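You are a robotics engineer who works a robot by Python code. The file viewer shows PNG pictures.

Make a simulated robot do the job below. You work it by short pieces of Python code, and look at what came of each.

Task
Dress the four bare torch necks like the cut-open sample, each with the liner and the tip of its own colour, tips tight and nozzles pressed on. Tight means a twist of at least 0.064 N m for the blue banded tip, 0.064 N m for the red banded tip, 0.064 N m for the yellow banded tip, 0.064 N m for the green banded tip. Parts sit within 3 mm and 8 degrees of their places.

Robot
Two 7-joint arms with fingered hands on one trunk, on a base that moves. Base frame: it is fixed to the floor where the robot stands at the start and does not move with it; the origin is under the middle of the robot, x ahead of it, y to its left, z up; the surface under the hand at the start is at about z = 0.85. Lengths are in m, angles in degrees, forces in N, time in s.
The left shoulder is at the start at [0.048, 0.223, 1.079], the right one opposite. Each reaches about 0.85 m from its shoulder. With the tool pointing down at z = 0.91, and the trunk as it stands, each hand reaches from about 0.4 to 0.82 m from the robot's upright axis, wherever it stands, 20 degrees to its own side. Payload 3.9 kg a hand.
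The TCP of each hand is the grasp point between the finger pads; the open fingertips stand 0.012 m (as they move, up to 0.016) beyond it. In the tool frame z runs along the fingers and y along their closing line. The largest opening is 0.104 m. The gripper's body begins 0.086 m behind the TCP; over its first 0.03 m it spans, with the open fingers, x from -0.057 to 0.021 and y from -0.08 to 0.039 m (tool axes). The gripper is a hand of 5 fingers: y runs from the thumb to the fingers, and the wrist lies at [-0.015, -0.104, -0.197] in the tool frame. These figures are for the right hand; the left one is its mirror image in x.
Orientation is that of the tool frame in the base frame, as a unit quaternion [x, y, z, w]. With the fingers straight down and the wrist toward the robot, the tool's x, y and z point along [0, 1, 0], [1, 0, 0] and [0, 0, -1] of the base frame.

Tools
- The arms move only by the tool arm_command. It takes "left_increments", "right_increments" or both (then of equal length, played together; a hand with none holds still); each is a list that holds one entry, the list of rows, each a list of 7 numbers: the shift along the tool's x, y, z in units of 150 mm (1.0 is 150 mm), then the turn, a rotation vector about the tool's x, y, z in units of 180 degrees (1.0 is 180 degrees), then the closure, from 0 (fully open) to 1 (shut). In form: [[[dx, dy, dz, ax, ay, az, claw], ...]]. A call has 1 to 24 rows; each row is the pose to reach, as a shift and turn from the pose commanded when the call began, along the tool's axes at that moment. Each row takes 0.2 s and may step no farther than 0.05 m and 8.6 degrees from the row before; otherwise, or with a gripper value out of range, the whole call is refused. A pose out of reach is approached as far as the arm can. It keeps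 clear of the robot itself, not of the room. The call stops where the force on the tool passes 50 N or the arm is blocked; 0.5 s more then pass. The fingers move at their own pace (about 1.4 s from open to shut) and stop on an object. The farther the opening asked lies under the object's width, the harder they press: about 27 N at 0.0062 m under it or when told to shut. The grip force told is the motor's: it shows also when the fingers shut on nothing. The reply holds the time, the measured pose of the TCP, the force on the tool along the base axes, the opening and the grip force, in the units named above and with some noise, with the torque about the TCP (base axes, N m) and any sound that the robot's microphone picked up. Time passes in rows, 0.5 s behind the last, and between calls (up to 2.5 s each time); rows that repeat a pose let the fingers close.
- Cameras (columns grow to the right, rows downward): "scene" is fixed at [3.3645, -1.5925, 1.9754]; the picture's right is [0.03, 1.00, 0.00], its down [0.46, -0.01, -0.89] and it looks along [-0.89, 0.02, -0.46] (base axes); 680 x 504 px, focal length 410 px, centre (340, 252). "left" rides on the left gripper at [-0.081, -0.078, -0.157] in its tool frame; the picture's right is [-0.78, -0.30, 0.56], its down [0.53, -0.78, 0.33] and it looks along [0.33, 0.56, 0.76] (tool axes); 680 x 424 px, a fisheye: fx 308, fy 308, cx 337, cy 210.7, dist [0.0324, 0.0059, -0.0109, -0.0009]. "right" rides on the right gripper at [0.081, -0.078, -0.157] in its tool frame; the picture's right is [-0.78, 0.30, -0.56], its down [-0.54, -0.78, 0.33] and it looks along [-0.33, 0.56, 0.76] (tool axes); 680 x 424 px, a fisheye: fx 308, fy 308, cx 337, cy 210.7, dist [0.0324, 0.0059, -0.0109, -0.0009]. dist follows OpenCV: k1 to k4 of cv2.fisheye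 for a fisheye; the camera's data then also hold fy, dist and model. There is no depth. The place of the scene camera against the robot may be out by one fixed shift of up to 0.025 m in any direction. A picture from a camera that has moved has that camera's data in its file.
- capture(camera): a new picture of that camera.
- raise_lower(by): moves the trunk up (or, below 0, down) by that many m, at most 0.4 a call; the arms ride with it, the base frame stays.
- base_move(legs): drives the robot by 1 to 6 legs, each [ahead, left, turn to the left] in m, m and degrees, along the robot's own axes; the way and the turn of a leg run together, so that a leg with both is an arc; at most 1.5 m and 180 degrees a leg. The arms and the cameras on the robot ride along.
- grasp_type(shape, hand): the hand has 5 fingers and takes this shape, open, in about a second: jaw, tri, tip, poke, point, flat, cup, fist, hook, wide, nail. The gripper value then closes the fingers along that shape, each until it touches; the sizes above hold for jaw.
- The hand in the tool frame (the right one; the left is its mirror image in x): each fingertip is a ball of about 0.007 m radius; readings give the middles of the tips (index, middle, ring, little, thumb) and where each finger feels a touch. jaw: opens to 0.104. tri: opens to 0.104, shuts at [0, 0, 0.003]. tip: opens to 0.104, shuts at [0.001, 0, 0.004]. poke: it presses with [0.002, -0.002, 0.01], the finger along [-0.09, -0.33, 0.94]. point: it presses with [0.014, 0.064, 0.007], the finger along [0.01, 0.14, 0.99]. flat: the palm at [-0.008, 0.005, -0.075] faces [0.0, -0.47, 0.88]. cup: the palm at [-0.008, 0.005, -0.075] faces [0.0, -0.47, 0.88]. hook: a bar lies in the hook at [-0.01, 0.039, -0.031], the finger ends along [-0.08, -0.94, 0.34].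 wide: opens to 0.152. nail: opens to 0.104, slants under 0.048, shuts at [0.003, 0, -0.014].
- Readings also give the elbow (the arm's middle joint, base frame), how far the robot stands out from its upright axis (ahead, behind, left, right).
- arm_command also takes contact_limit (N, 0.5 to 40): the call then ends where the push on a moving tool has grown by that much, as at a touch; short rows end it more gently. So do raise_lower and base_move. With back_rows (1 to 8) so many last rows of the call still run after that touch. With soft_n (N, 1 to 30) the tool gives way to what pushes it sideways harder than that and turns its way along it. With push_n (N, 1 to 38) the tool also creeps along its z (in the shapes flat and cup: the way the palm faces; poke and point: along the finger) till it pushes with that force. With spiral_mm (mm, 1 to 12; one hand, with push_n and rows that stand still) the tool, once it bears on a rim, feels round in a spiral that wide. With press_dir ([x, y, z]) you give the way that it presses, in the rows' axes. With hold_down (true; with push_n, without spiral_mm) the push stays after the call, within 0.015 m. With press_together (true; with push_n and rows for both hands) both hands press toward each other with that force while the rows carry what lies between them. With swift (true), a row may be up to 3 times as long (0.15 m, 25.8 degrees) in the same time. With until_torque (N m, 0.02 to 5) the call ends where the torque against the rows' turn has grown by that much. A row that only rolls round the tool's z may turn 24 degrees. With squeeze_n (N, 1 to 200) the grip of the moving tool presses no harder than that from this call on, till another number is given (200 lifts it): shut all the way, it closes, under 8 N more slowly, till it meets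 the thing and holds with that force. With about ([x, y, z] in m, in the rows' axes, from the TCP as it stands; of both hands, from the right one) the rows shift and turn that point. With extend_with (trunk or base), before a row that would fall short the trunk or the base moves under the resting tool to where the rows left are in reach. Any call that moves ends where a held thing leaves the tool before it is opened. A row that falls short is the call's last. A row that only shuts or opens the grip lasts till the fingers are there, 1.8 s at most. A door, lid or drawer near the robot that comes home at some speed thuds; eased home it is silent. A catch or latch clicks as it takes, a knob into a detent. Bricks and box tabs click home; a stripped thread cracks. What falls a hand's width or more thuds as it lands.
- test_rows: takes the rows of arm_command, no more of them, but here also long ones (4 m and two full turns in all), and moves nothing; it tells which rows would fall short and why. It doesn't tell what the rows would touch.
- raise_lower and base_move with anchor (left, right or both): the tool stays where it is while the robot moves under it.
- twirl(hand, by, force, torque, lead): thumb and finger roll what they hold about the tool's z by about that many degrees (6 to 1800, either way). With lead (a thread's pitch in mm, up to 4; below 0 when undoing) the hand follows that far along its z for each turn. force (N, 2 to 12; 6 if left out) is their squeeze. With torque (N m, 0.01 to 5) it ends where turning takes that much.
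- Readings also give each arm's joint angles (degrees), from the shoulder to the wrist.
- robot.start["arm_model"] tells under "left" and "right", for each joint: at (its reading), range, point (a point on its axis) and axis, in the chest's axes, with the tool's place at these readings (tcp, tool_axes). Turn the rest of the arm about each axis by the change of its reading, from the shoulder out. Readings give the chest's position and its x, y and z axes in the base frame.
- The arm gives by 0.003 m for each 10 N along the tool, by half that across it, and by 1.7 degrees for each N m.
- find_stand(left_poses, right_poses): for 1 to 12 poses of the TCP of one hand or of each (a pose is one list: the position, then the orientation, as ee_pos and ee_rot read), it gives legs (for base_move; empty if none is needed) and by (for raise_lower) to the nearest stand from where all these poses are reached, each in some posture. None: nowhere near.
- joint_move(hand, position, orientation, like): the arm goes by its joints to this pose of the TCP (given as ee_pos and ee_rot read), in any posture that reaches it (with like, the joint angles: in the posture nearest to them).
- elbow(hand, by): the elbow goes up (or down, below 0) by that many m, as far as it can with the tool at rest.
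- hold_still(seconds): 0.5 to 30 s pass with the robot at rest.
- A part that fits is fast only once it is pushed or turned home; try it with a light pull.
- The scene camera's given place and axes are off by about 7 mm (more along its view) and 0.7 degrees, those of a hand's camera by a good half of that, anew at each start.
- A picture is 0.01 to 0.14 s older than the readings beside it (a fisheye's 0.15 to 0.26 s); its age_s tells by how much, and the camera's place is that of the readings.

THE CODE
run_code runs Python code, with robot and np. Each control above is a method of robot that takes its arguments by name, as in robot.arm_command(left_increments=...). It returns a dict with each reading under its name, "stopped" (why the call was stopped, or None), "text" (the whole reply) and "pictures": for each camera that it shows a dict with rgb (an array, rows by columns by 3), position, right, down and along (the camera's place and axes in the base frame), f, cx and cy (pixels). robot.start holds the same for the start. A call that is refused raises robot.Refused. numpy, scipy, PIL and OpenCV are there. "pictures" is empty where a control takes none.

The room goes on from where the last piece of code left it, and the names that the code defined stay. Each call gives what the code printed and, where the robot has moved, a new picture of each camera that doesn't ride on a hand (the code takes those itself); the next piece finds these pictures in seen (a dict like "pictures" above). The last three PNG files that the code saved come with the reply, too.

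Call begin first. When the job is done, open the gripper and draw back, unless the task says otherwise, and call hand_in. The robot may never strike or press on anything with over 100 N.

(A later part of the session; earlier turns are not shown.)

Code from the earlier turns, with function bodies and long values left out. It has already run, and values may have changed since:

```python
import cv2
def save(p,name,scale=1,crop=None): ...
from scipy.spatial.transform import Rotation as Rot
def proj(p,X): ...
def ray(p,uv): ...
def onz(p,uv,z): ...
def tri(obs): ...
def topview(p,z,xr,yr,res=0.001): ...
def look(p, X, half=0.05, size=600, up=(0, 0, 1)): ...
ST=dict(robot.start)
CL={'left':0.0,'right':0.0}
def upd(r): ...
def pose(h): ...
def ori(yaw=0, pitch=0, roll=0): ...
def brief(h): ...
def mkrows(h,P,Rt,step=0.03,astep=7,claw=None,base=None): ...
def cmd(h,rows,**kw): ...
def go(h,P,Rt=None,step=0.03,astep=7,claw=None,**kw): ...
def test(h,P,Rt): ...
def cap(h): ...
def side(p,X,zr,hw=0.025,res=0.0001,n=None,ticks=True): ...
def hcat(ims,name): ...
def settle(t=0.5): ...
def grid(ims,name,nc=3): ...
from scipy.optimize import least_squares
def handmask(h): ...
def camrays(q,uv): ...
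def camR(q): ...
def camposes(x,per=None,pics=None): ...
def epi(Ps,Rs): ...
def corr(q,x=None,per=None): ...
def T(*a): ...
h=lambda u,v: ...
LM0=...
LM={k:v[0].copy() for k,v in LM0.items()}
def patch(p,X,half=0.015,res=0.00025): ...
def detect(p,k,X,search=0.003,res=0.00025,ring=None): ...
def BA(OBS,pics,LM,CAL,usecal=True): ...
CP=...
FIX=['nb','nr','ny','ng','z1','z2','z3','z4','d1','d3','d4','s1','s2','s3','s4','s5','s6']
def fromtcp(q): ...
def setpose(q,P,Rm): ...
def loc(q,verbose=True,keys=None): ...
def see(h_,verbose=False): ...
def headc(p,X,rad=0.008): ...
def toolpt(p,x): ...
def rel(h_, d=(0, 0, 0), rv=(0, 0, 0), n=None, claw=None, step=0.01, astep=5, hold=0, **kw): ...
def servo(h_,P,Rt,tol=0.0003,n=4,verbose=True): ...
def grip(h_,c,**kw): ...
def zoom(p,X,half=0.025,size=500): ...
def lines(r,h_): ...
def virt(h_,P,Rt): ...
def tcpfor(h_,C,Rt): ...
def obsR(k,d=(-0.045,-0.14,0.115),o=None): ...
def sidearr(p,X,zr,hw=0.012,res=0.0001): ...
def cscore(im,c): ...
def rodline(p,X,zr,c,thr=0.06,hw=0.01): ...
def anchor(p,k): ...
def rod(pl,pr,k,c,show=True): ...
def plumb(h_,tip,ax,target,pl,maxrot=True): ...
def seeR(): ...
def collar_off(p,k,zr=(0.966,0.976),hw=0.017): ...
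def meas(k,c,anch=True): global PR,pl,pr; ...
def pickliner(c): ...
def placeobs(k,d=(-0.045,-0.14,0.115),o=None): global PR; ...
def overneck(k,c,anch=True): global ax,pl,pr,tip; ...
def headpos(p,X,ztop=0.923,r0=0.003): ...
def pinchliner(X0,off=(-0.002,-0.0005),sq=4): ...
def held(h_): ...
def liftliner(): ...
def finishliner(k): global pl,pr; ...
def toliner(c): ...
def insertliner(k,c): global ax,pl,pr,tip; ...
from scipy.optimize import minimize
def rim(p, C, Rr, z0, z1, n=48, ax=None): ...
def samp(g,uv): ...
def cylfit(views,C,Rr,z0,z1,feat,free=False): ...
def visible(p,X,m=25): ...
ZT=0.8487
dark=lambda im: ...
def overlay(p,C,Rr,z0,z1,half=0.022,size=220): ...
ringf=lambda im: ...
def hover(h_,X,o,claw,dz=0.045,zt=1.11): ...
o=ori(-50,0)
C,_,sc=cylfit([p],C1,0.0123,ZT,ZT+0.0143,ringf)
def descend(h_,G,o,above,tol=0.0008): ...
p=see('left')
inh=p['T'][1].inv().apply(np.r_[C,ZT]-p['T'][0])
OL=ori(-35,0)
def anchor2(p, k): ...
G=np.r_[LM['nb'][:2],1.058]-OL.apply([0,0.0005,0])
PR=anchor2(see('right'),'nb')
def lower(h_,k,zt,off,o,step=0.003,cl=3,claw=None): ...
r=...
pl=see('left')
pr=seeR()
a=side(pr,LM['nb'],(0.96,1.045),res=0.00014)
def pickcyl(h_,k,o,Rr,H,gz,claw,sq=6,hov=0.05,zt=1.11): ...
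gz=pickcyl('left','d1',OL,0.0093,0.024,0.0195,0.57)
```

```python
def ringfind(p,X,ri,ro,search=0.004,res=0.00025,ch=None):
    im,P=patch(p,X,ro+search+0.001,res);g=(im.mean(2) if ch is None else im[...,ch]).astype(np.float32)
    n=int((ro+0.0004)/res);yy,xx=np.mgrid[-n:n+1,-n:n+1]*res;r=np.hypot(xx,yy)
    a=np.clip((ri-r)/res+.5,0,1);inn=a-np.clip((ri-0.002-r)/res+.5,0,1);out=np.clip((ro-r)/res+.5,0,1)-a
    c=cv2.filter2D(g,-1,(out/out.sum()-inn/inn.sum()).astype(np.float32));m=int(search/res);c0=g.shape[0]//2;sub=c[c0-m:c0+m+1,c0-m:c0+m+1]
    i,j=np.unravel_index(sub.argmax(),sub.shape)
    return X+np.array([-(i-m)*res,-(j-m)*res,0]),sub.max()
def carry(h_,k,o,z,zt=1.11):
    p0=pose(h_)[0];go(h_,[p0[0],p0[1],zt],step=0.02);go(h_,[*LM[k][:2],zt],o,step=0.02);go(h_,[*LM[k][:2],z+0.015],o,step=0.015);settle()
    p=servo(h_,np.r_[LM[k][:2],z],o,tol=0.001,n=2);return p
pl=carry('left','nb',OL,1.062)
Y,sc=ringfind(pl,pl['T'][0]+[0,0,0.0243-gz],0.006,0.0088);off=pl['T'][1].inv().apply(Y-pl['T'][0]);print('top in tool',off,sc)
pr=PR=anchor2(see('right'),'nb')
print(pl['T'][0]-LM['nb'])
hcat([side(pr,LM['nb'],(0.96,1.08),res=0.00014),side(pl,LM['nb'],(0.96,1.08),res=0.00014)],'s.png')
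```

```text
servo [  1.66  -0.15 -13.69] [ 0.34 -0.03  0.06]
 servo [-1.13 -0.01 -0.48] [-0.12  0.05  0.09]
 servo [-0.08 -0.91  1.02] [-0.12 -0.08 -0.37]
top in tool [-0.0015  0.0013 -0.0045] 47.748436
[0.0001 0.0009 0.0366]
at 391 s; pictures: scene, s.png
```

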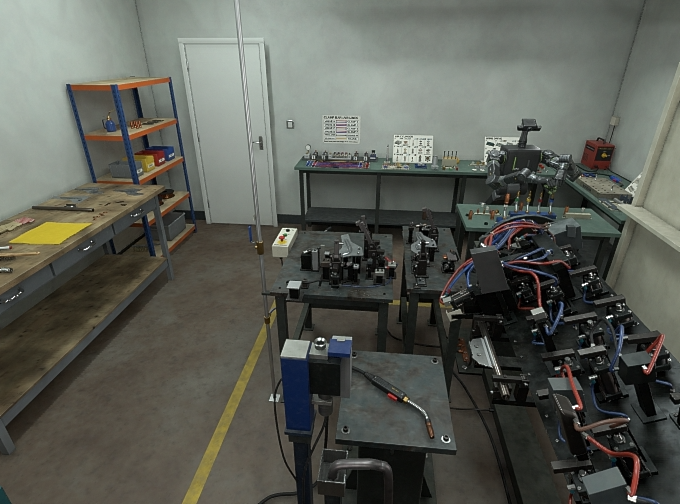

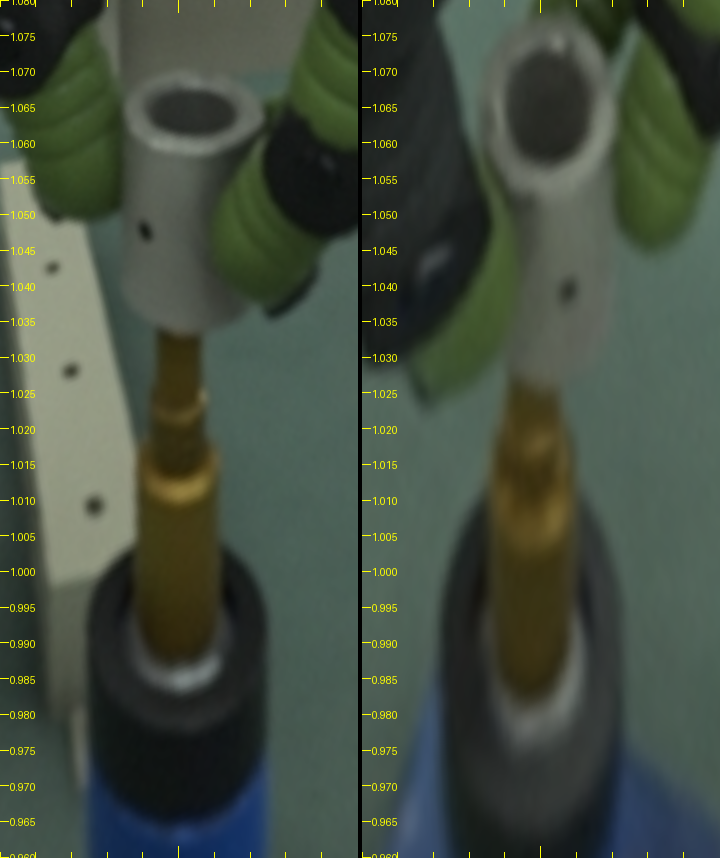

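```python
def collarpts(p,C,z0,Rr=0.0126):
    C=np.array([C[0],C[1],0.]);v=C[:2]-p['position'][:2];a0=np.arctan2(v[1],v[0]);pts=[];nr=[]
    for a in np.linspace(-np.pi/2,np.pi/2,25):
        d=np.array([np.cos(a0+a),np.sin(a0+a),0]);pts.append(C-Rr*d+[0,0,z0]);nr.append(-d)
    for sg in(-1,1):
        d=np.array([np.cos(a0+sg*np.pi/2),np.sin(a0+sg*np.pi/2),0])
        for z in np.linspace(z0,0.977,7): pts.append(C+Rr*d+[0,0,z]);nr.append(d)
    return np.array(pts),np.array(nr)
def detcollar(p,k,z0,search=3.0):
    X=np.r_[LM[k][:2],z0];v=X-p['position'];D=np.linalg.norm(v)
    uv=proj(p,X)
    if not(20<uv[0]<660 and 20<uv[1]<400) or np.hypot(uv[0]-337,uv[1]-211)>330 or D>0.42 or -v[2]/D>0.93: return None
    g=cscore(cv2.GaussianBlur(p['rgb'],(0,0),0.5).astype(float),k[1])
    P,Nn=collarpts(p,X,z0);u=proj(p,P);d=proj(p,P+Nn*0.001)-u;d/=np.linalg.norm(d,axis=1)[:,None]
    ts=np.arange(-search*1e-3*308/D-1,search*1e-3*308/D+1.01,0.2)
    prof=samp(g,u[:,None]+(ts[None,:,None]-1)*d[:,None])-samp(g,u[:,None]+(ts[None,:,None]+1)*d[:,None])
    j=prof.argmax(1);sc=prof.max(1);ok=(sc>0.035)&(j>0)&(j<len(ts)-1)
    if ok.sum()<22: return None
    t=ts[j][ok];A=d[ok]
    s=least_squares(lambda x:A@x-t,np.zeros(2),loss='cauchy',f_scale=0.4)
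    inl=np.abs(s.fun)<0.9
    if inl.sum()<20 or np.linalg.svd(A[inl],compute_uv=False)[1]<2: return None
    return uv+s.x,inl.sum(),s.x
for z0 in(0.962,0.963,0.964,0.965):
    E=[]
    for p in CP:
        for k in('nb','nr','ny','ng'):
            d=detcollar(p,k,z0)
            if d:
                X=np.r_[LM[k][:2],z0];Y=onz(p,d[0],z0)-X;n=X[:2]-p['position'][:2];n/=np.linalg.norm(n);E.append((Y[:2]@n,Y[0]*n[1]-Y[1]*n[0],'bryg'.index(k[1])))
    E=np.array(E);print(z0,len(E),np.median(E[:,:2],0)*1000,E[:,:2].std(0)*1000,[np.round(np.median(E[E[:,2]==i,0])*1000,2) for i in range(4)])
```

```text
0.962 33 [ 1.3567 -0.0813] [0.6501 0.292 ] [np.float64(1.36), np.float64(1.76), np.float64(0.75), np.float64(2.02)]
0.963 34 [ 0.642  -0.0506] [0.5773 0.2779] [np.float64(0.59), np.float64(1.08), np.float64(0.23), np.float64(1.38)]
0.964 34 [ 0.1256 -0.0897] [0.5455 0.2639] [np.float64(-0.16), np.float64(0.37), np.float64(-0.4), np.float64(0.82)]
0.965 34 [-0.5389 -0.0614] [0.5585 0.2345] [np.float64(-0.72), np.float64(-0.25), np.float64(-1.08), np.float64(0.09)]
at 391 s; pictures: none, as the robot has not moved
```

```python
CZ={'nb':0.9638,'nr':0.9646,'ny':0.9634,'ng':0.9651}
def loc(q,verbose=True,keys=None):
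    a=corr(q);b=fromtcp(q)
    P0=(a['position']+b['position'])/2;R0=Rot.from_matrix([camR(a),camR(b)]).mean().as_matrix()
    p=setpose(q,P0,R0);obs=[]
    for k in (keys or FIX):
        d=detect(p,k,LM[k],0.003)
        if d: obs.append((k,d[0],LM[k],0.4 if k[0]=='s' else 1))
    for k in CZ:
        d=detcollar(p,k,CZ[k])
        if d: obs.append(('c'+k[1],d[0],np.r_[LM[k][:2],CZ[k]],0.7))
    if obs:
        U=camrays(q,np.array([o[1] for o in obs]));X=np.array([o[2] for o in obs]);W=np.array([o[3] for o in obs])
        def f(x):
            Rm=Rot.from_rotvec(x[3:]).as_matrix()@R0;d=(X-P0-x[:3])@Rm;d/=np.linalg.norm(d,axis=1)[:,None]
            return np.r_[((d-U)*W[:,None]).ravel()*308/0.25,x/np.array([.0006]*3+[.0012]*3)]
        s=least_squares(f,np.zeros(6),loss='soft_l1',f_scale=1.5,x_scale=0.001)
        p=setpose(q,P0+s.x[:3],Rot.from_rotvec(s.x[3:]).as_matrix()@R0)
        if verbose: print(' loc',q['hand'],[o[0] for o in obs],'corr',np.round(s.x*1000,1),'res',np.round(np.linalg.norm(s.fun[:-6].reshape(-1,3),axis=1)*.25/W,1))
    return p
pl=see('left',True);print(pl['T'][0]-LM['nb'])
off=(-0.0012,0.001)
r=lower('left','nb',1.041,off,OL,step=0.002)
pl=see('left',True);pr=PR=see('right',True);print(pl['T'][0]+OL.apply([*off,0])-LM['nb'])
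hcat([side(pr,LM['nb'],(0.96,1.06),res=0.00014),side(pl,LM['nb'],(0.96,1.06),res=0.00014)],'s.png')
```

```text
loc left ['z2', 's2', 'cr', 'cy', 'cg'] corr [-1.  -0.2 -0.4  0.3  0.5 -4.5] res [0.5 0.4 0.5 0.3 0.3]
[0.0002 0.0002 0.0365]
  e [ -0.6   1.5 -20. ] z 1.0401 F [0.07, -0.01, 0.09] None
 loc left ['z2', 's2', 's4', 'cb', 'cr', 'cy', 'cg'] corr [-0.2  0.   0.7 -0.4  0.1  0. ] res [0.1 0.6 0.1 0.3 0.3 0.3 0.7]
 loc right ['z1', 'cb'] corr [-1.   0.   0.2  0.4  0.7  0.9] res [0.2 0.1]
[-0.0015  0.0012  0.0173]
at 394 s; pictures: scene, s.png
```

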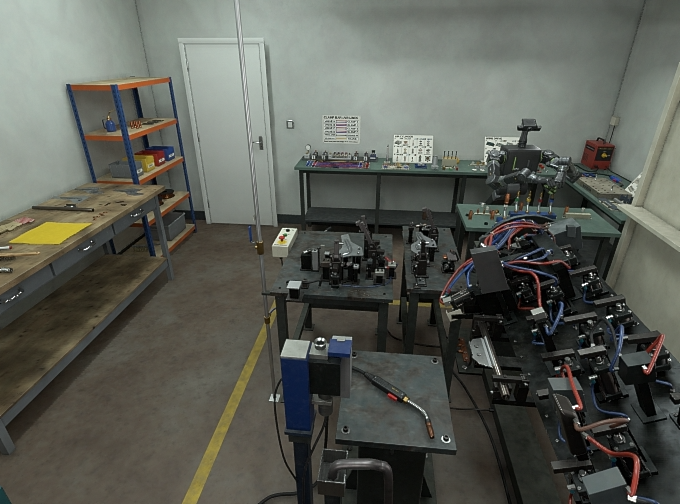

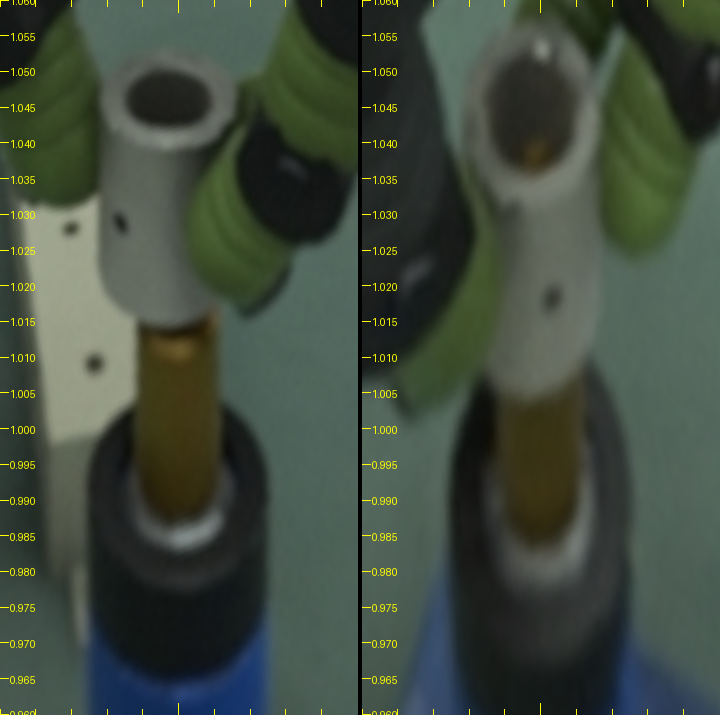

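```python
def centre(h_,k,off,o,tol=0.0005,n=4,z=None):
    for i in range(n+1):
        p=see(h_);e=LM[k]-(p['T'][0]+p['T'][1].apply([*off,0]));e[2]=0 if z is None else z-p['T'][0][2];print('  centre',np.round(e*1000,2))
        if (np.linalg.norm(e[:2])<tol and abs(e[2])<0.0015) or i==n: return p,e
        rel(h_,e*[0.65,0.65,1],hold=2,step=0.003)
def down(h_,zt,e=(0,0),step=0.0012,cl=3):
    z=pose(h_)[0][2];r=rel(h_,(e[0],e[1],zt-z),hold=2,step=step,contact_limit=cl);print('  down z',pose(h_)[0][2],'F',r.get(h_+'_mean force'),ST[h_+'_ft_force'],r['stopped'] and r['stopped'][:20]);return r
centre('left','nb',off,OL)
r=down('left',1.028,step=0.001)
if not r['stopped']: r=down('left',1.010)
pl=see('left');pr=seeR()
hcat([side(pr,LM['nb'],(0.96,1.06),res=0.00014),side(pl,LM['nb'],(0.96,1.06),res=0.00014)],'s.png')
```

```text
centre [ 1.46 -1.2   0.  ]
  centre [0.36 0.66 0.  ]
  centre [0.29 0.43 0.  ]
  centre [ 0.17 -0.43  0.  ]
  down z 1.0253 F [-0.03, -1.51, 0.24] [0.2, -1.3, 1.3] None
  down z 1.0119 F [-1.74, -1.0, 0.39] [-1.8, -0.8, -0.1] None
at 403 s; pictures: scene, s.png
```

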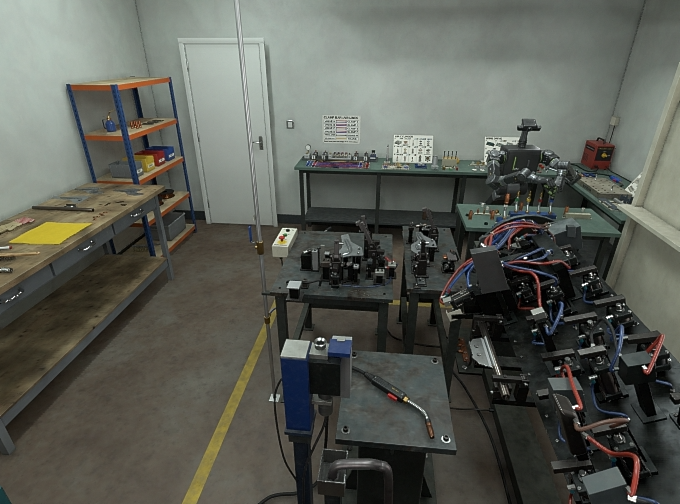

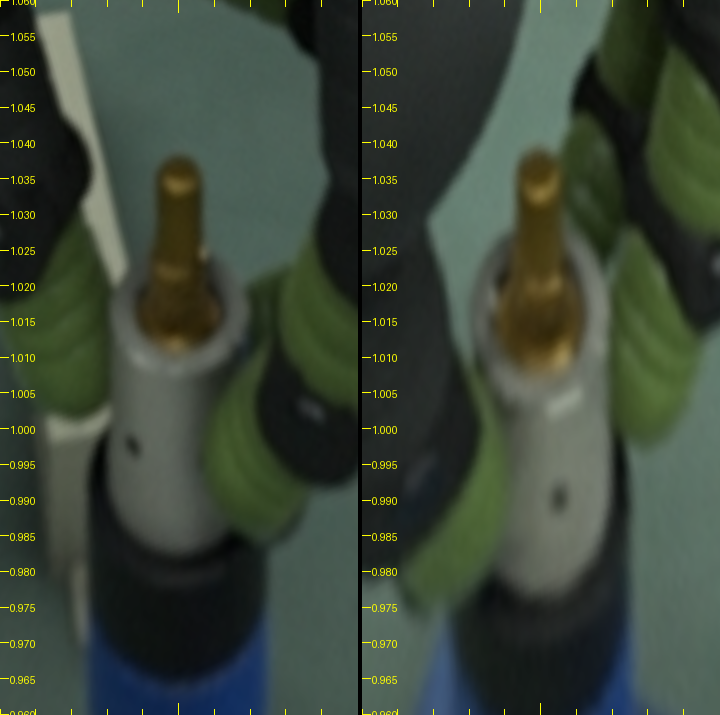

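```python
grip('left',0.65);rel('left',(0,0,0.06),hold=1)
pr=seeR();hcat([side(pr,LM['nb'],(0.96,1.06),res=0.00014)],'s.png')
go('left',pose('left')[0]+[0,0,0.04]);go('left',(0.55,0.28,1.11),OL)
go('right',pose('right')[0]+[0,0,0.06]);go('right',(0.52,-0.30,1.14),ori(35,0))
upd(robot.grasp_type(shape='tri',hand='right'));CL['right']=0;grip('right',0.52)
for k,yaws,z in(('i2',(35,),0.864),('i4',(-45,-20),0.864),('i3',(15,0,30),0.864),('d3',(35,0),0.868),('d4',(35,0),0.868),('z4',(0,-20),0.9),('z3',(0,35),0.9),('z2',(35,0),0.9)):
    for yaw in yaws: print(k,yaw,test('right',np.r_[LM[k][:2],z],ori(yaw,0)).split('\n')[0][:330])
```

```text
i2 35 every row is in reach
i4 -45 every row is in reach
i4 -20 every row is in reach
i3 15 right hand would fall short: row 8, 9 (row 8: the arm is stretched; short by 0.044 m and 2.0 degrees; the last pose is in reach with the trunk moved by -0.2 m; with extend_with the robot looks for a place from which the rows are in reach)
i3 0 right hand would fall short: row 8, 9 (row 8: the arm is stretched; short by 0.02 m and 2.0 degrees; the last pose is in reach with the trunk moved by -0.15 m; with extend_with the robot looks for a place from which the rows are in reach)
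i3 30 right hand would fall short: row 7, 8, 9 (row 7: the arm is stretched; short by 0.025 m and 0.0 degrees; no clear posture reaches the last pose from here; it does with the base 0.1 m ahead and 0.0 to the left and the trunk moved by -0.15; with extend_with the robot looks for a place from which the rows are in reach)
d3 35 every row is in reach
d3 0 every row is in reach
d4 35 every row is in reach
d4 0 every row is in reach
z4 0 every row is in reach
z4 -20 every row is in reach
z3 0 every row is in reach
z3 35 every row is in reach
z2 35 every row is in reach
z2 0 every row is in reach
at 418 s; pictures: scene, s.png
```

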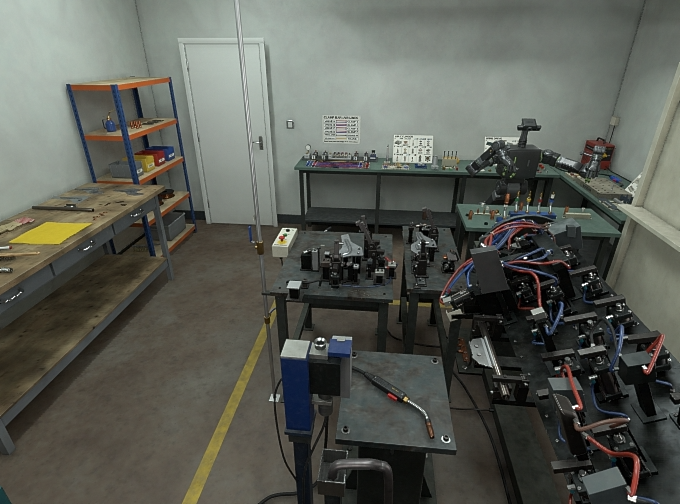

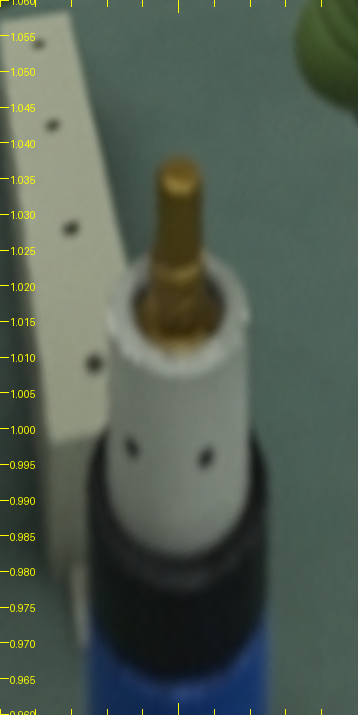

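```python
OR=ori(35,0)
for k in('i2','i3','i4'): LM[k]=np.r_[LM0[k][0][:2],ZT+0.0143]
gz=pickcyl('right','i2',OR,0.0123,0.0143,0.0155,0.52,hov=0.06)
```

```text
right t 421.6 p [ 0.5044 -0.3202  0.9209] F [0.3, -0.5, 0.5] T [-0.03, 0.02, -0.01] w 0.0494 g 0.0 stop None
 loc right ['z2', 'd3', 's3', 's4', 'cg'] corr [-0.6  0.7  0.2  0.8 -0.1 -0.2] res [0.2 0.3 0.3 0.1 1.5]
found [ 0.5027 -0.3213] moved mm [-0.4 -0.9] 0.4097877545265236
 servo [ -1.52  -2.31 -35.87] [ 0.26 -0.08 -0.3 ]
 servo [-0.41  2.1   0.32] [ 0.24 -0.07  0.2 ]
 servo [ 0.43  0.49 -1.52] [ 0.17 -0.02  0.3 ]
 servo [-0.42 -1.14  0.63] [ 0.22 -0.1   0.22]
 servo [-0.61 -1.35  0.6 ] [-0.35  0.39 -0.33]
 servo [ 0.52  0.44 -1.01] [ 0.12 -0.29  0.25]
w 0.0182 5.9 [[0.0075, 0.0098, 0.0035], [-0.0064, 0.0091, 0.0037], None, None, [0.0023, -0.0131, 0.0031]] [-0.01, 0.1, 0.15]
bottom in tool [0.0007 0.0012 0.0167]
[[0.0077, 0.0098, 0.0046], [-0.0074, 0.0086, 0.0044], None, None, [0.002, -0.0137, 0.0033]]
at 431 s; pictures: scene, l.png
```

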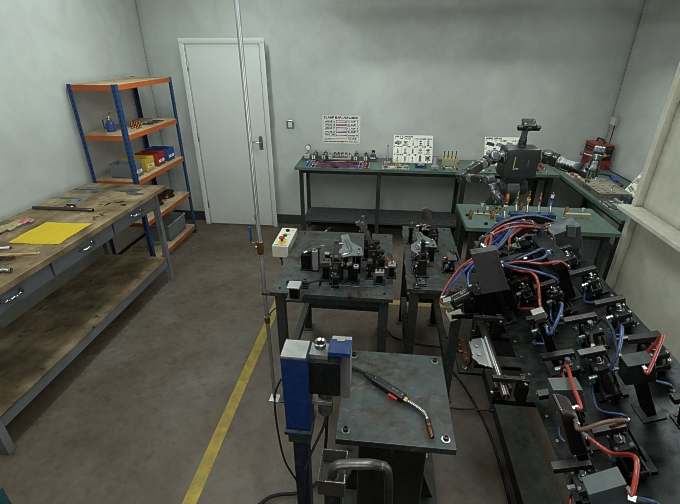

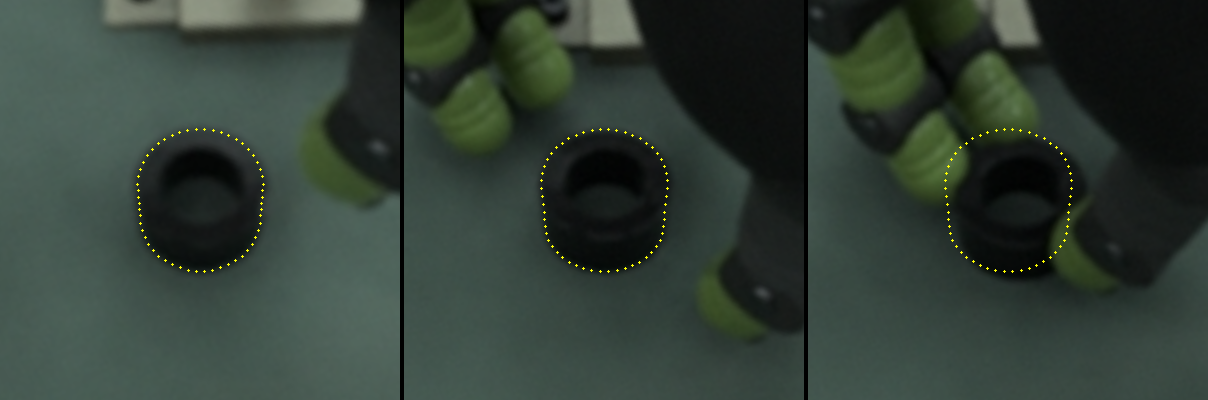

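```python
def touchc(h_,Rr,n=3):
    cs=[]
    for i in range(n):
        t=np.array([x for x in settle()[h_+'_touch'] if x is not None])[:,:2]
        cs.append(least_squares(lambda c:np.linalg.norm(t-c,axis=1)-Rr,np.zeros(2)).x)
    return np.mean(cs,0)
def inhand(h_,k,gz):
    p=see(h_);T0,Rt=p['T']
    if k[0]=='i':
        zb=T0[2]-gz;C,_,sc=cylfit([p],T0,0.0123,zb,zb+0.0143,ringf);Y=np.r_[C,zb+0.0143];im=overlay(p,C,0.0123,zb,zb+0.0143,0.03,400);Rr=0.0123
    else:
        H,ri,ro,Rr,ch={'d':(0.0243,0.006,0.0088,0.0095,None),'z':(0.066,0.0068,0.009,0.012,0)}[k[0]]
        Y,sc=ringfind(p,T0+[0,0,H-gz],ri,ro,ch=ch);im=overlay(p,Y,ro,Y[2]-0.0001,Y[2],0.03,400)
    off=Rt.inv().apply(Y-T0)[:2];tc=touchc(h_,Rr,1);print('in hand: picture',np.round(off*1000,2),'touch',np.round(tc*1000,2),sc);hcat([im],'r.png');return off
rel('right',(0,0,0.05),hold=1)
off=inhand('right','i2',gz)
p=carry('right','nr',OR,1.06)
p,e=centre('right','nr',off,OR,tol=0.001)
hcat([side(p,LM['nr'],(0.96,1.08),res=0.00014)],'s.png');print(ST['right_joint angles'],ST['right_elbow'])
```

```text
in hand: picture [ 0.43 -1.78] touch [ 1.32 -0.52] 0.34589145980460534
 servo [  1.69  -1.34 -14.46] [-0.13 -0.06  0.16]
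 servo [-0.65 -0.88 -3.12] [-0.14  0.04  0.03]
 servo [0.4  1.78 1.39] [ 0.39 -0.07  0.1 ]
  centre [2.11 2.38 0.  ]
  centre [ 0.02 -0.02  0.  ]
[80.2, 19.7, -49.0, 82.3, 59.5, -87.8, 14.1] [0.3344, -0.3215, 1.0954]
at 443 s; pictures: scene, r.png, s.png
```

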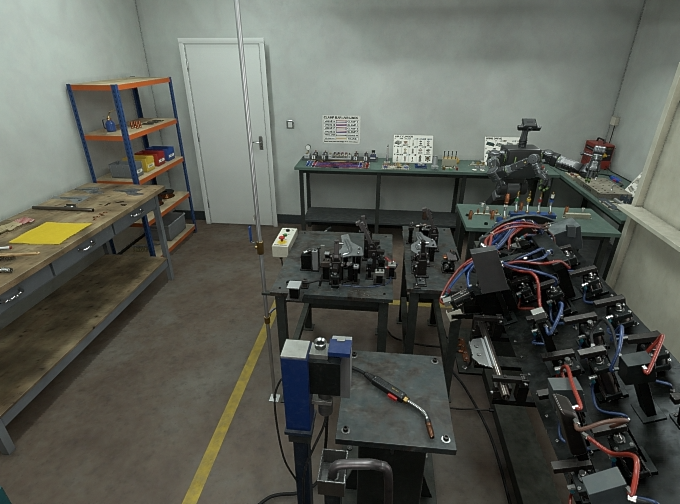

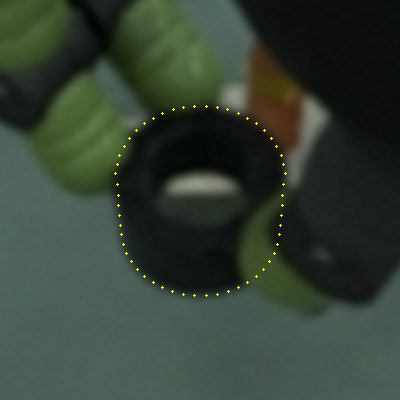

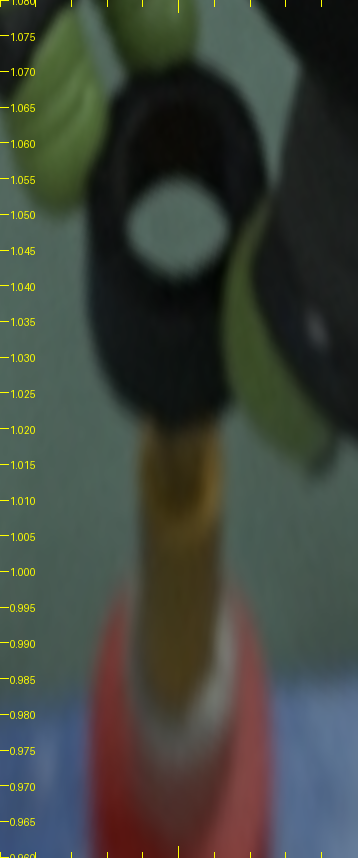

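```python
def seatring(h_,k,off,o,gz):
    r=down(h_,0.9995+gz,step=0.003)
    if r['stopped']: raise Exception('stop')
    p,e=centre(h_,k,off,o,tol=0.0007,n=3);a=side(p,LM[k],(0.96,1.05),res=0.00014)
    r=down(h_,0.976+gz)
    p=see(h_);b=side(p,LM[k],(0.96,1.05),res=0.00014);print('bottom at',p['T'][0][2]-gz)
    if p['T'][0][2]-gz>0.9815: hcat([a,b],'s.png');raise Exception('high')
    grip(h_,0.6);rel(h_,(0,0,0.075),hold=1);p=see(h_);hcat([a,b,side(p,LM[k],(0.96,1.05),res=0.00014)],'s.png')
seatring('right','nr',off,OR,gz)
```

```text
down z 1.0171 F [-0.41, -0.51, 0.35] [0.0, 0.5, 0.1] None
  centre [0.38 0.29 0.  ]
  down z 0.9952 F None [0.2, -0.1, 1.5] stopped in row 21 (r
bottom at 0.9784487519083012
at 455 s; pictures: scene, s.png
```

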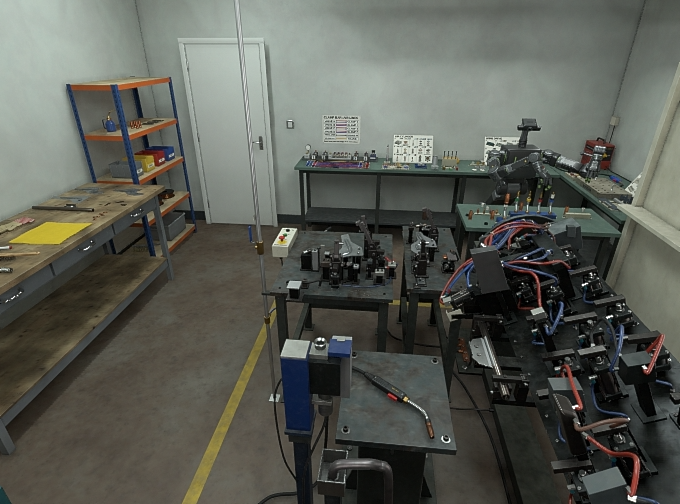

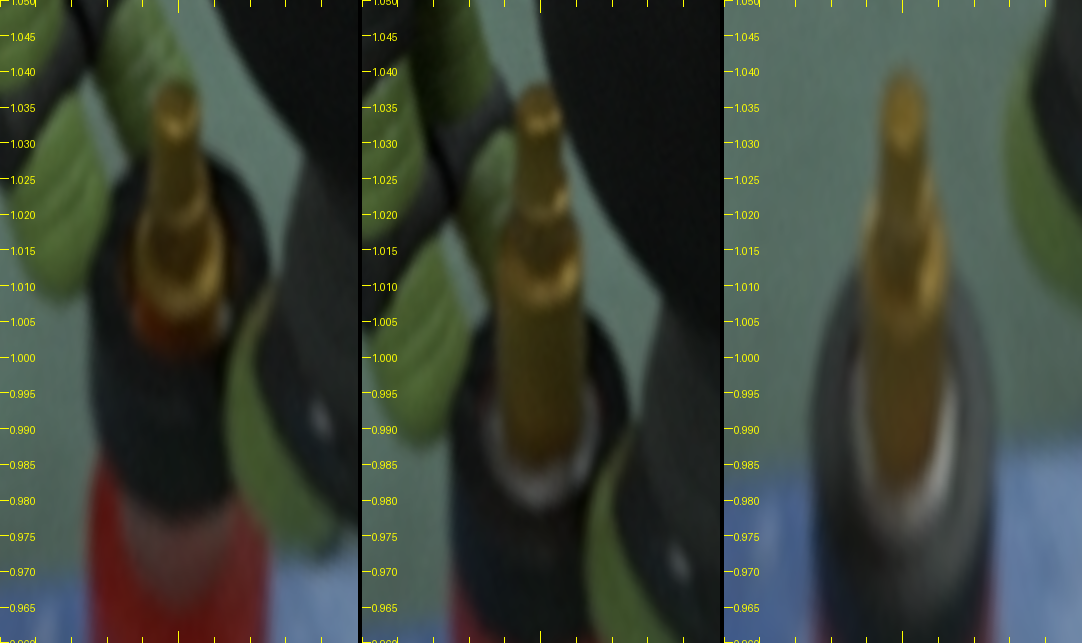

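```python
o=ori(-45,0)
gz=pickcyl('right','i4',o,0.0123,0.0143,0.0155,0.52,hov=0.075)
rel('right',(0,0,0.06),hold=1)
off=inhand('right','i4',gz)
```

```text
right t 463.0 p [ 0.5658 -0.5698  0.942 ] F [-0.2, 1.0, 0.0] T [-0.01, -0.02, 0.0] w 0.0482 g 0.0 stop None
 loc right ['z3', 'z4', 's5', 's6'] corr [ 0.2 -0.4  0.4  0.1 -0.2 -0.6] res [0.2 0.1 0.2 1.4]
found [ 0.566  -0.5698] moved mm [ 1.2 -0.5] 0.32235193373619936
 servo [  0.71   0.49 -56.78] [0.04 0.14 0.04]
 servo [ 1.8  -2.04 -2.45] [-0.02  0.01 -0.  ]
 servo [-0.12  0.04  3.71] [-0.08  0.02 -0.15]
 servo [-0.03 -0.01  0.47] [-0.11 -0.01 -0.05]
 servo [-1.07 -0.93 -2.62] [-0.09  0.03 -0.13]
 servo [-1.44  0.37 -1.3 ] [-0.01 -0.03 -0.2 ]
 servo [ 0.97 -0.57  1.42] [-0.15 -0.17  0.34]
w 0.0166 5.1 [[0.0053, 0.0107, 0.0033], [-0.0067, 0.0092, 0.0037], None, None, [-0.0004, -0.0147, 0.0032]] [0.13, 0.42, -0.08]
bottom in tool [0.0005 0.0017 0.0149]
[[0.0054, 0.0101, 0.0043], [-0.0054, 0.0094, 0.0041], None, None, [0.0001, -0.014, 0.0033]]
in hand: picture [-0.56 -1.53] touch [-0.25 -1.71] 0.23427966948764625
at 475 s; pictures: scene, l.png, r.png
```

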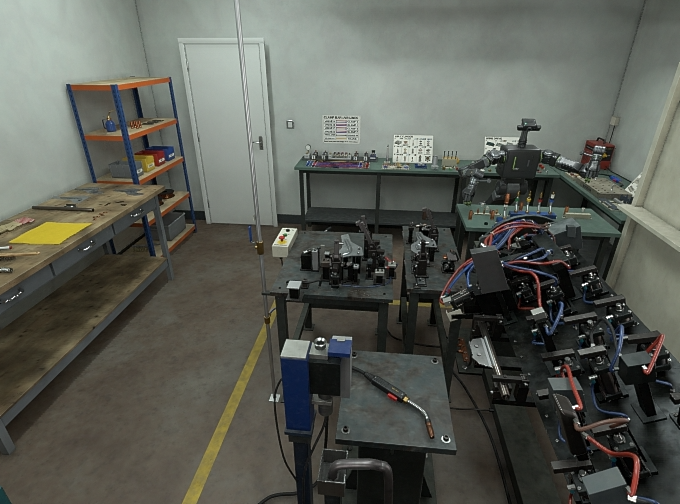

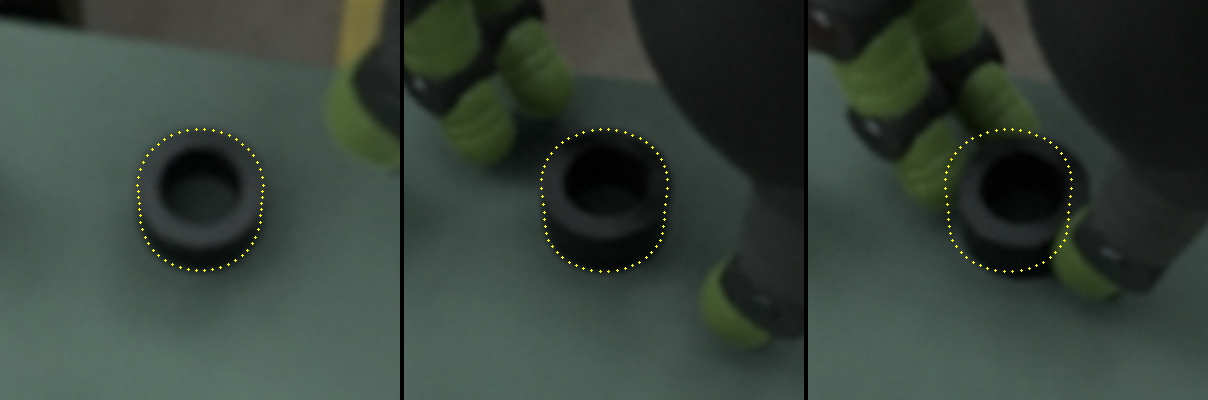

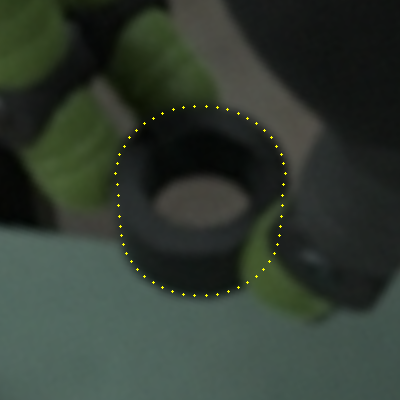

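```python
def servo(h_,P,Rt,tol=0.0003,n=4,verbose=False):
    for i in range(n+1):
        p=see(h_);e=np.array(P)-p['T'][0];a=np.degrees((Rt*p['T'][1].inv()).as_rotvec())
        if (np.linalg.norm(e[:2])<tol and abs(e[2])<2*tol and np.linalg.norm(a)<0.6) or i==n: print(' servo',i,np.round(e*1000,2),np.round(a,2));return p
        rel(h_,e*np.where(np.abs(e)<0.004,0.7,1),a*0.7,hold=2)
GOFF={'left':np.array([0,0.0005,0]),'right':np.array([0,-0.0012,0])}
def pickcyl(h_,k,o,Rr,H,gz,claw,sq=6,hov=0.05,zt=1.11,p=None):
    X=LM[k].copy()
    if k in FIX: FIX.remove(k)
    if p is None: p=hover(h_,X,o,claw,hov,zt)
    if k[0]=='i': C,_,sc=cylfit([p],X,Rr,ZT,ZT+H,ringf)
    else:
        d=detect(p,k,X,0.004);C=d[2][:2] if d else X[:2];sc=d and d[1]
    print('found',C,'moved mm',np.round((C-X[:2])*1000,1),sc);ims=[overlay(p,C,Rr,ZT,ZT+H,0.045,400)]
    if np.linalg.norm(C-X[:2])>0.004: hcat(ims,'l.png');raise Exception('far')
    C=(C+X[:2])/2 if k[0]!='i' else C
    G=np.r_[C,ZT+gz]-o.apply(GOFF[h_])
    p=descend(h_,G,o,H+0.022-gz);ims.append(overlay(p,C,Rr,ZT,ZT+H,0.045,400))
    grip(h_,1.0,squeeze_n=sq);r=grip(h_,1.0);print('w',r[h_+'_width'],r[h_+'_finger_force'],r.get(h_+'_touch'),r.get(h_+'_mean force'))
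    p=see(h_);ims.append(overlay(p,C,Rr,ZT,ZT+H,0.045,400));hcat(ims,'l.png')
    if not held(h_): raise Exception('no grip')
    r=rel(h_,(0,0,0.02),step=0.005,hold=1)
    if not held(h_): raise Exception('lost')
    return p['T'][0][2]-ZT
p=carry('right','ny',OR,1.06)
p,e=centre('right','ny',off,OR,tol=0.001)
seatring('right','ny',off,OR,gz)
```

```text
servo 1 [ 0.35 -0.04 -1.3 ] [-0.4   0.32 -0.25]
  centre [1.27 1.3  0.  ]
  centre [0.95 0.06 0.  ]
  down z 1.0147 F [-0.21, 0.1, -0.28] [0.0, 0.6, -0.2] None
  centre [0.19 0.37 0.  ]
  down z 0.9962 F None [1.3, 1.6, 0.1] stopped in row 19 (r
bottom at 0.9797127385687838
at 498 s; pictures: scene, s.png
```

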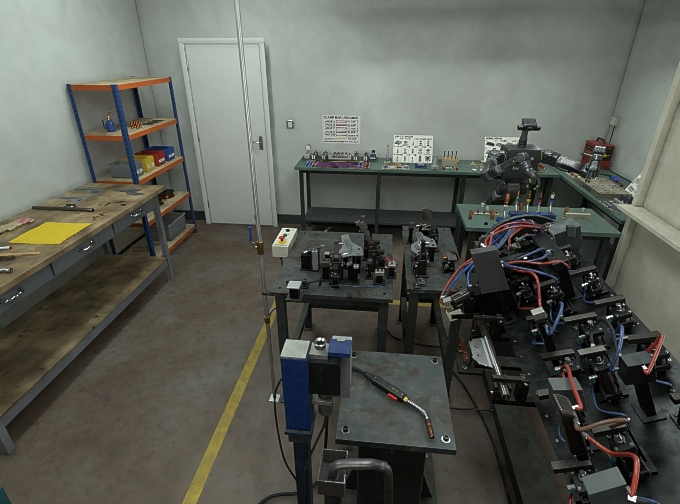

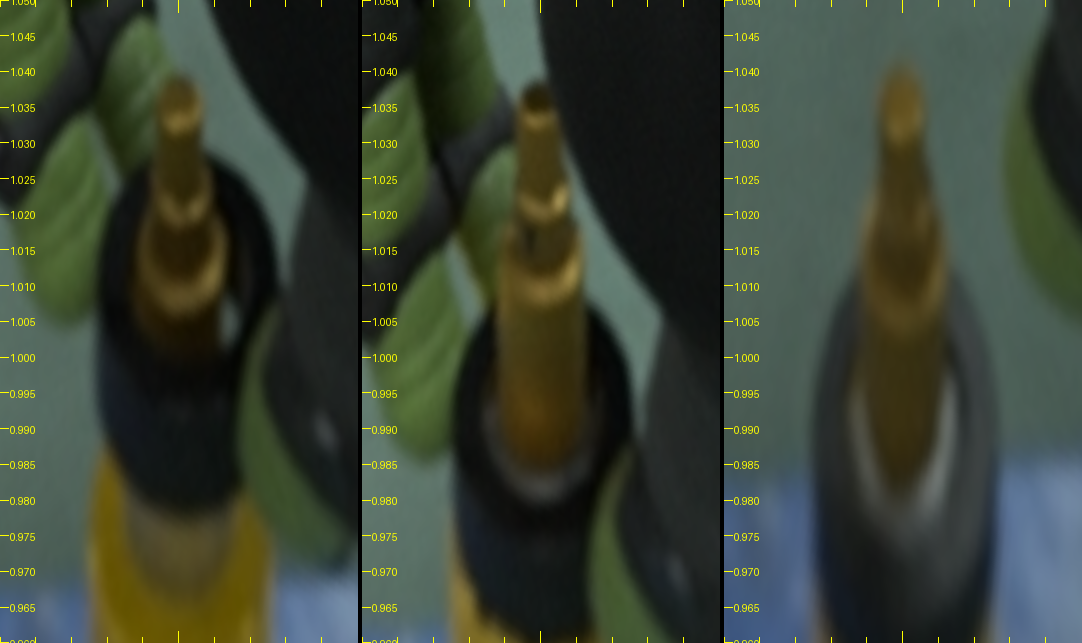

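```python
go('right',(0.52,-0.30,1.13),ori(10,0))
G=np.r_[LM['i3'][:2],0.864]
for yaw in(10,0,-10):
    print(yaw,robot.find_stand(right_poses=[[*map(float,G),*map(float,ori(yaw,0).as_quat())]])['text'])
print(ST['stands out'])
hcat([topview(CP[9],0.25,(-0.2,0.7),(-0.7,0.5),0.002),topview(CP[17],0.25,(-0.2,0.7),(-0.7,0.5),0.002)],'s.png')
save(seen['scene'],'l.png',5,(440,170,640,300))
```

```text
10 legs: [[0.075, -0.075, 0.0], [0.0, 0.0, 15.0]]
by: -0.1
0 legs: [[0.075, -0.075, 0.0]]
by: -0.2
-10 legs: [[0.075, -0.075, 0.0]]
by: -0.2
[0.61, 0.382, 0.516, 0.542]
at 501 s; pictures: scene, s.png, l.png
```

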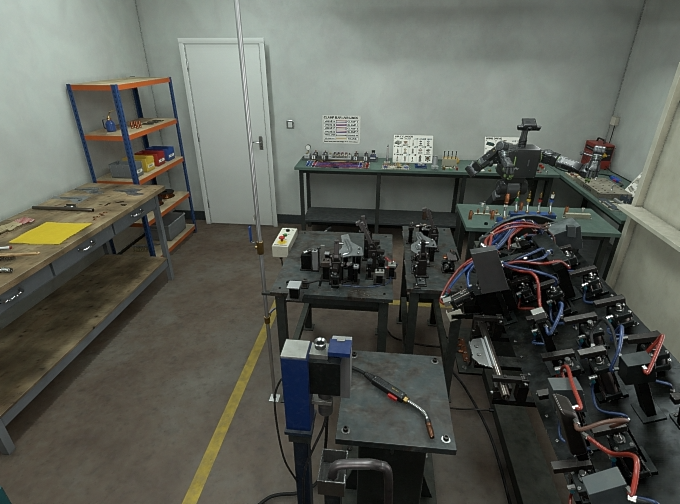

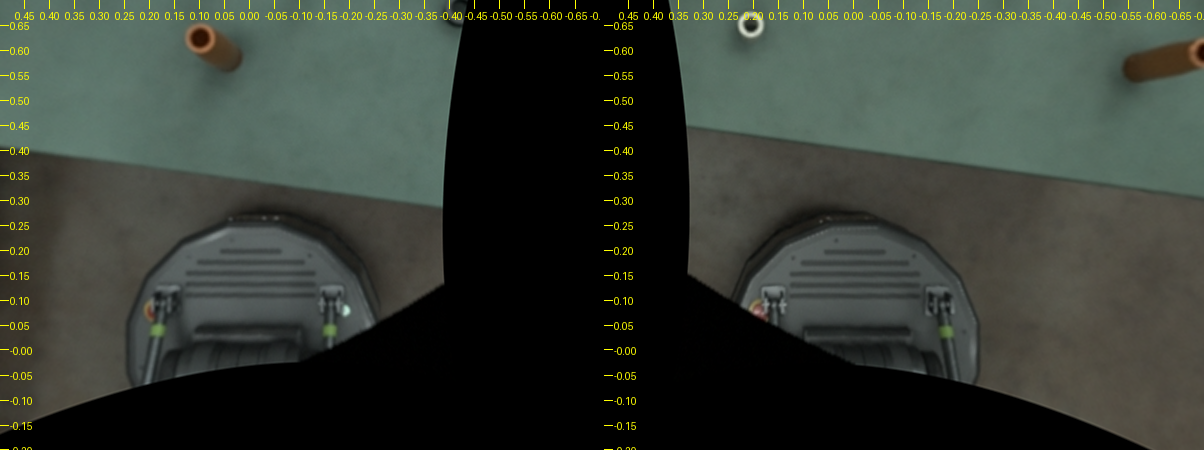

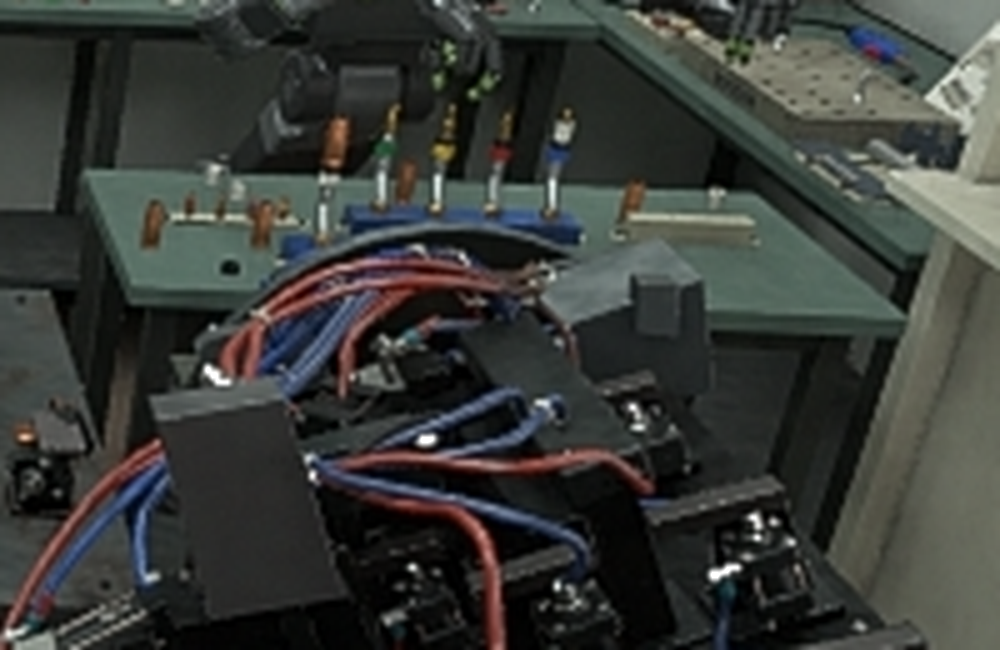

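```python
go('right',(0.50,-0.38,1.13),ori(10,0))
OL=ori(-35,0)
gz=pickcyl('left','d2',OL,0.0095,0.0243,0.0195,0.57)
rel('left',(0,0,0.04),hold=1)
off=inhand('left','d2',gz)
```

```text
left t 506.9 p [0.4957 0.338  0.9229] F [-0.2, 1.1, 0.7] T [-0.05, 0.04, -0.02] w 0.0432 g 0.1 stop None
 loc left ['z1', 's1'] corr [ 0.9  0.2  0.7  0.  -1.   0.8] res [0.1 1.2]
found [0.4958 0.3397] moved mm [-0.7  0.5] 92.074455
 servo 2 [ 0.6  -0.55 -0.21] [-0.06  0.06 -0.  ]
 servo 1 [ 0.7  -0.33 -0.76] [-0.08  0.06  0.01]
w 0.0118 4.4 [[-0.0051, 0.0053, 0.0039], [0.005, 0.0086, 0.0042], None, None, [-0.0003, -0.0089, 0.0035]] [-0.1, -0.08, 0.52]
in hand: picture [0.7  0.12] touch [0.88 0.69] 51.874382
at 517 s; pictures: scene, l.png, r.png
```

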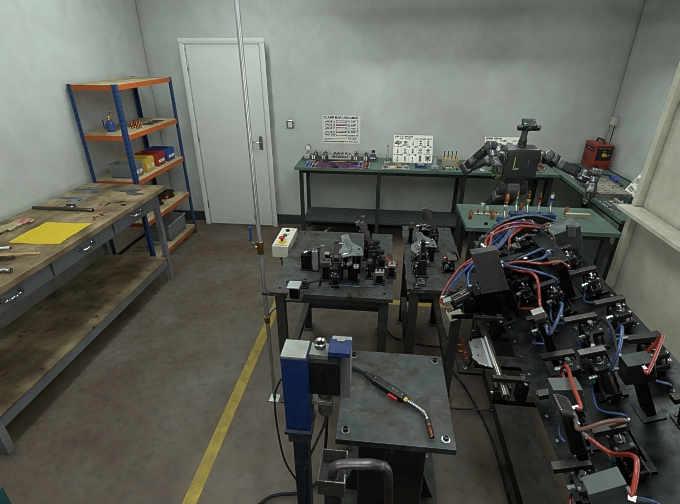

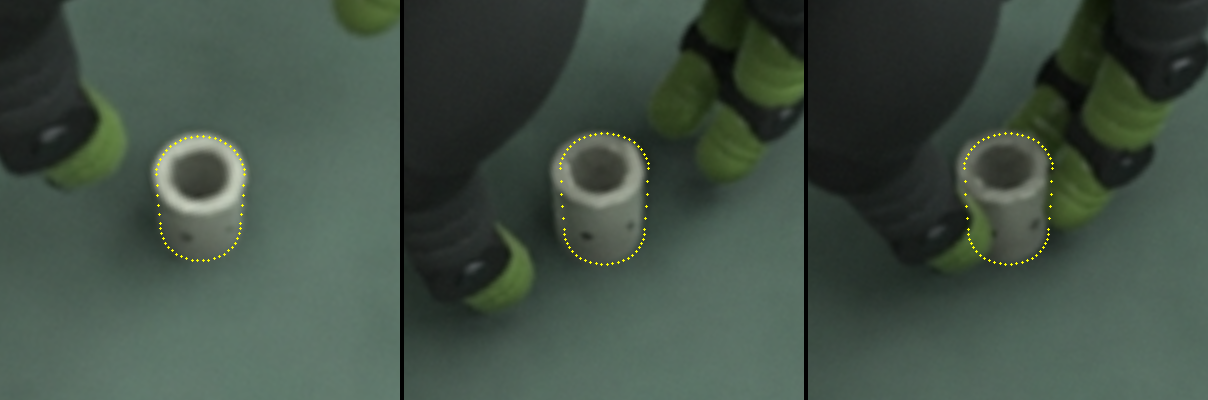

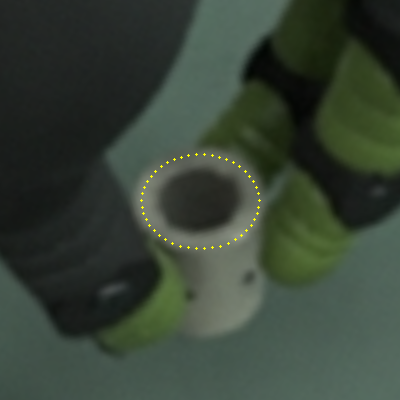

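```python
def arcfit(p,C,z0,Rr,g,span=(-70,70),search=0.005):
    X=np.r_[C[:2],z0];v=X-p['position'];a0=np.arctan2(v[1],v[0])
    a=a0+np.radians(np.linspace(*span,25));d=-np.stack([np.cos(a),np.sin(a),0*a],-1)
    def f(x):
        P=X+[x[0]*1e-3,x[1]*1e-3,0]+Rr*d;u=proj(p,P);n=proj(p,P+d*0.001)-u;n/=np.linalg.norm(n,axis=1)[:,None]
        return -(samp(g,u-n)-samp(g,u+n)).mean()
    s_=search*1000;best=min((f((a_,b_)),a_,b_) for a_ in np.arange(-s_,s_+.1,.5) for b_ in np.arange(-s_,s_+.1,.5));x0=np.array(best[1:])
    s=minimize(f,x0,method='Nelder-Mead',options=dict(initial_simplex=np.vstack([x0,x0+0.3*np.eye(2)]),xatol=0.02,fatol=1e-4))
    return X+[s.x[0]*1e-3,s.x[1]*1e-3,0],-s.fun,X+[s.x[0]*1e-3,s.x[1]*1e-3,0]+Rr*d
def inhand2(h_,k,gz,name='r.png'):
    p=see(h_);T0,Rt=p['T'];im=cv2.GaussianBlur(p['rgb'],(0,0),0.5).astype(float)
    H,ri,ro,Rr,ch={'d':(0.0243,0.006,0.0088,0.0095,None),'z':(0.066,0.0068,0.009,0.012,0)}[k[0]]
    Y,sc=ringfind(p,T0+[0,0,H-gz],ri,ro,ch=ch)
    g=(im[...,0]-im[...,1])/(im.sum(2)+20)
    B,sc2,pts=arcfit(p,T0,T0[2]-gz,Rr,g,(-20,85) if h_=='left' else(-85,20))
    v=look(p,(Y+B)/2,0.03 if k[0]=='d' else 0.04,500);o_=v['rgb'].copy();a=np.linspace(0,2*np.pi,40)
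    for u in proj(v,np.vstack([pts,Y+ri*np.stack([np.cos(a),np.sin(a),0*a],-1)])): cv2.circle(o_,(int(round(u[0])),int(round(u[1]))),1,(255,255,0),-1)
    hcat([o_],name);yt=Rt.inv().apply(Y-T0);bt=Rt.inv().apply(B-T0);ax=(yt-bt)/np.linalg.norm(yt-bt)
    print('top',np.round(yt*1000,2),'bottom',np.round(bt*1000,2),'lean',np.round(np.degrees(ax[:2]),1),round(sc,1),round(sc2,3));return bt,ax
def plumbori(o,ax):
    a=o.apply(ax);return Rot.from_rotvec(np.cross(a,[0,0,1.]))*o
bt,axt=inhand2('left','d2',gz)
```

```text
top [ 0.56 -0.08 -4.23] bottom [-0.04  0.85 20.07] lean [ 1.4 -2.2] 55.3 0.025
at 517 s; pictures: r.png
```

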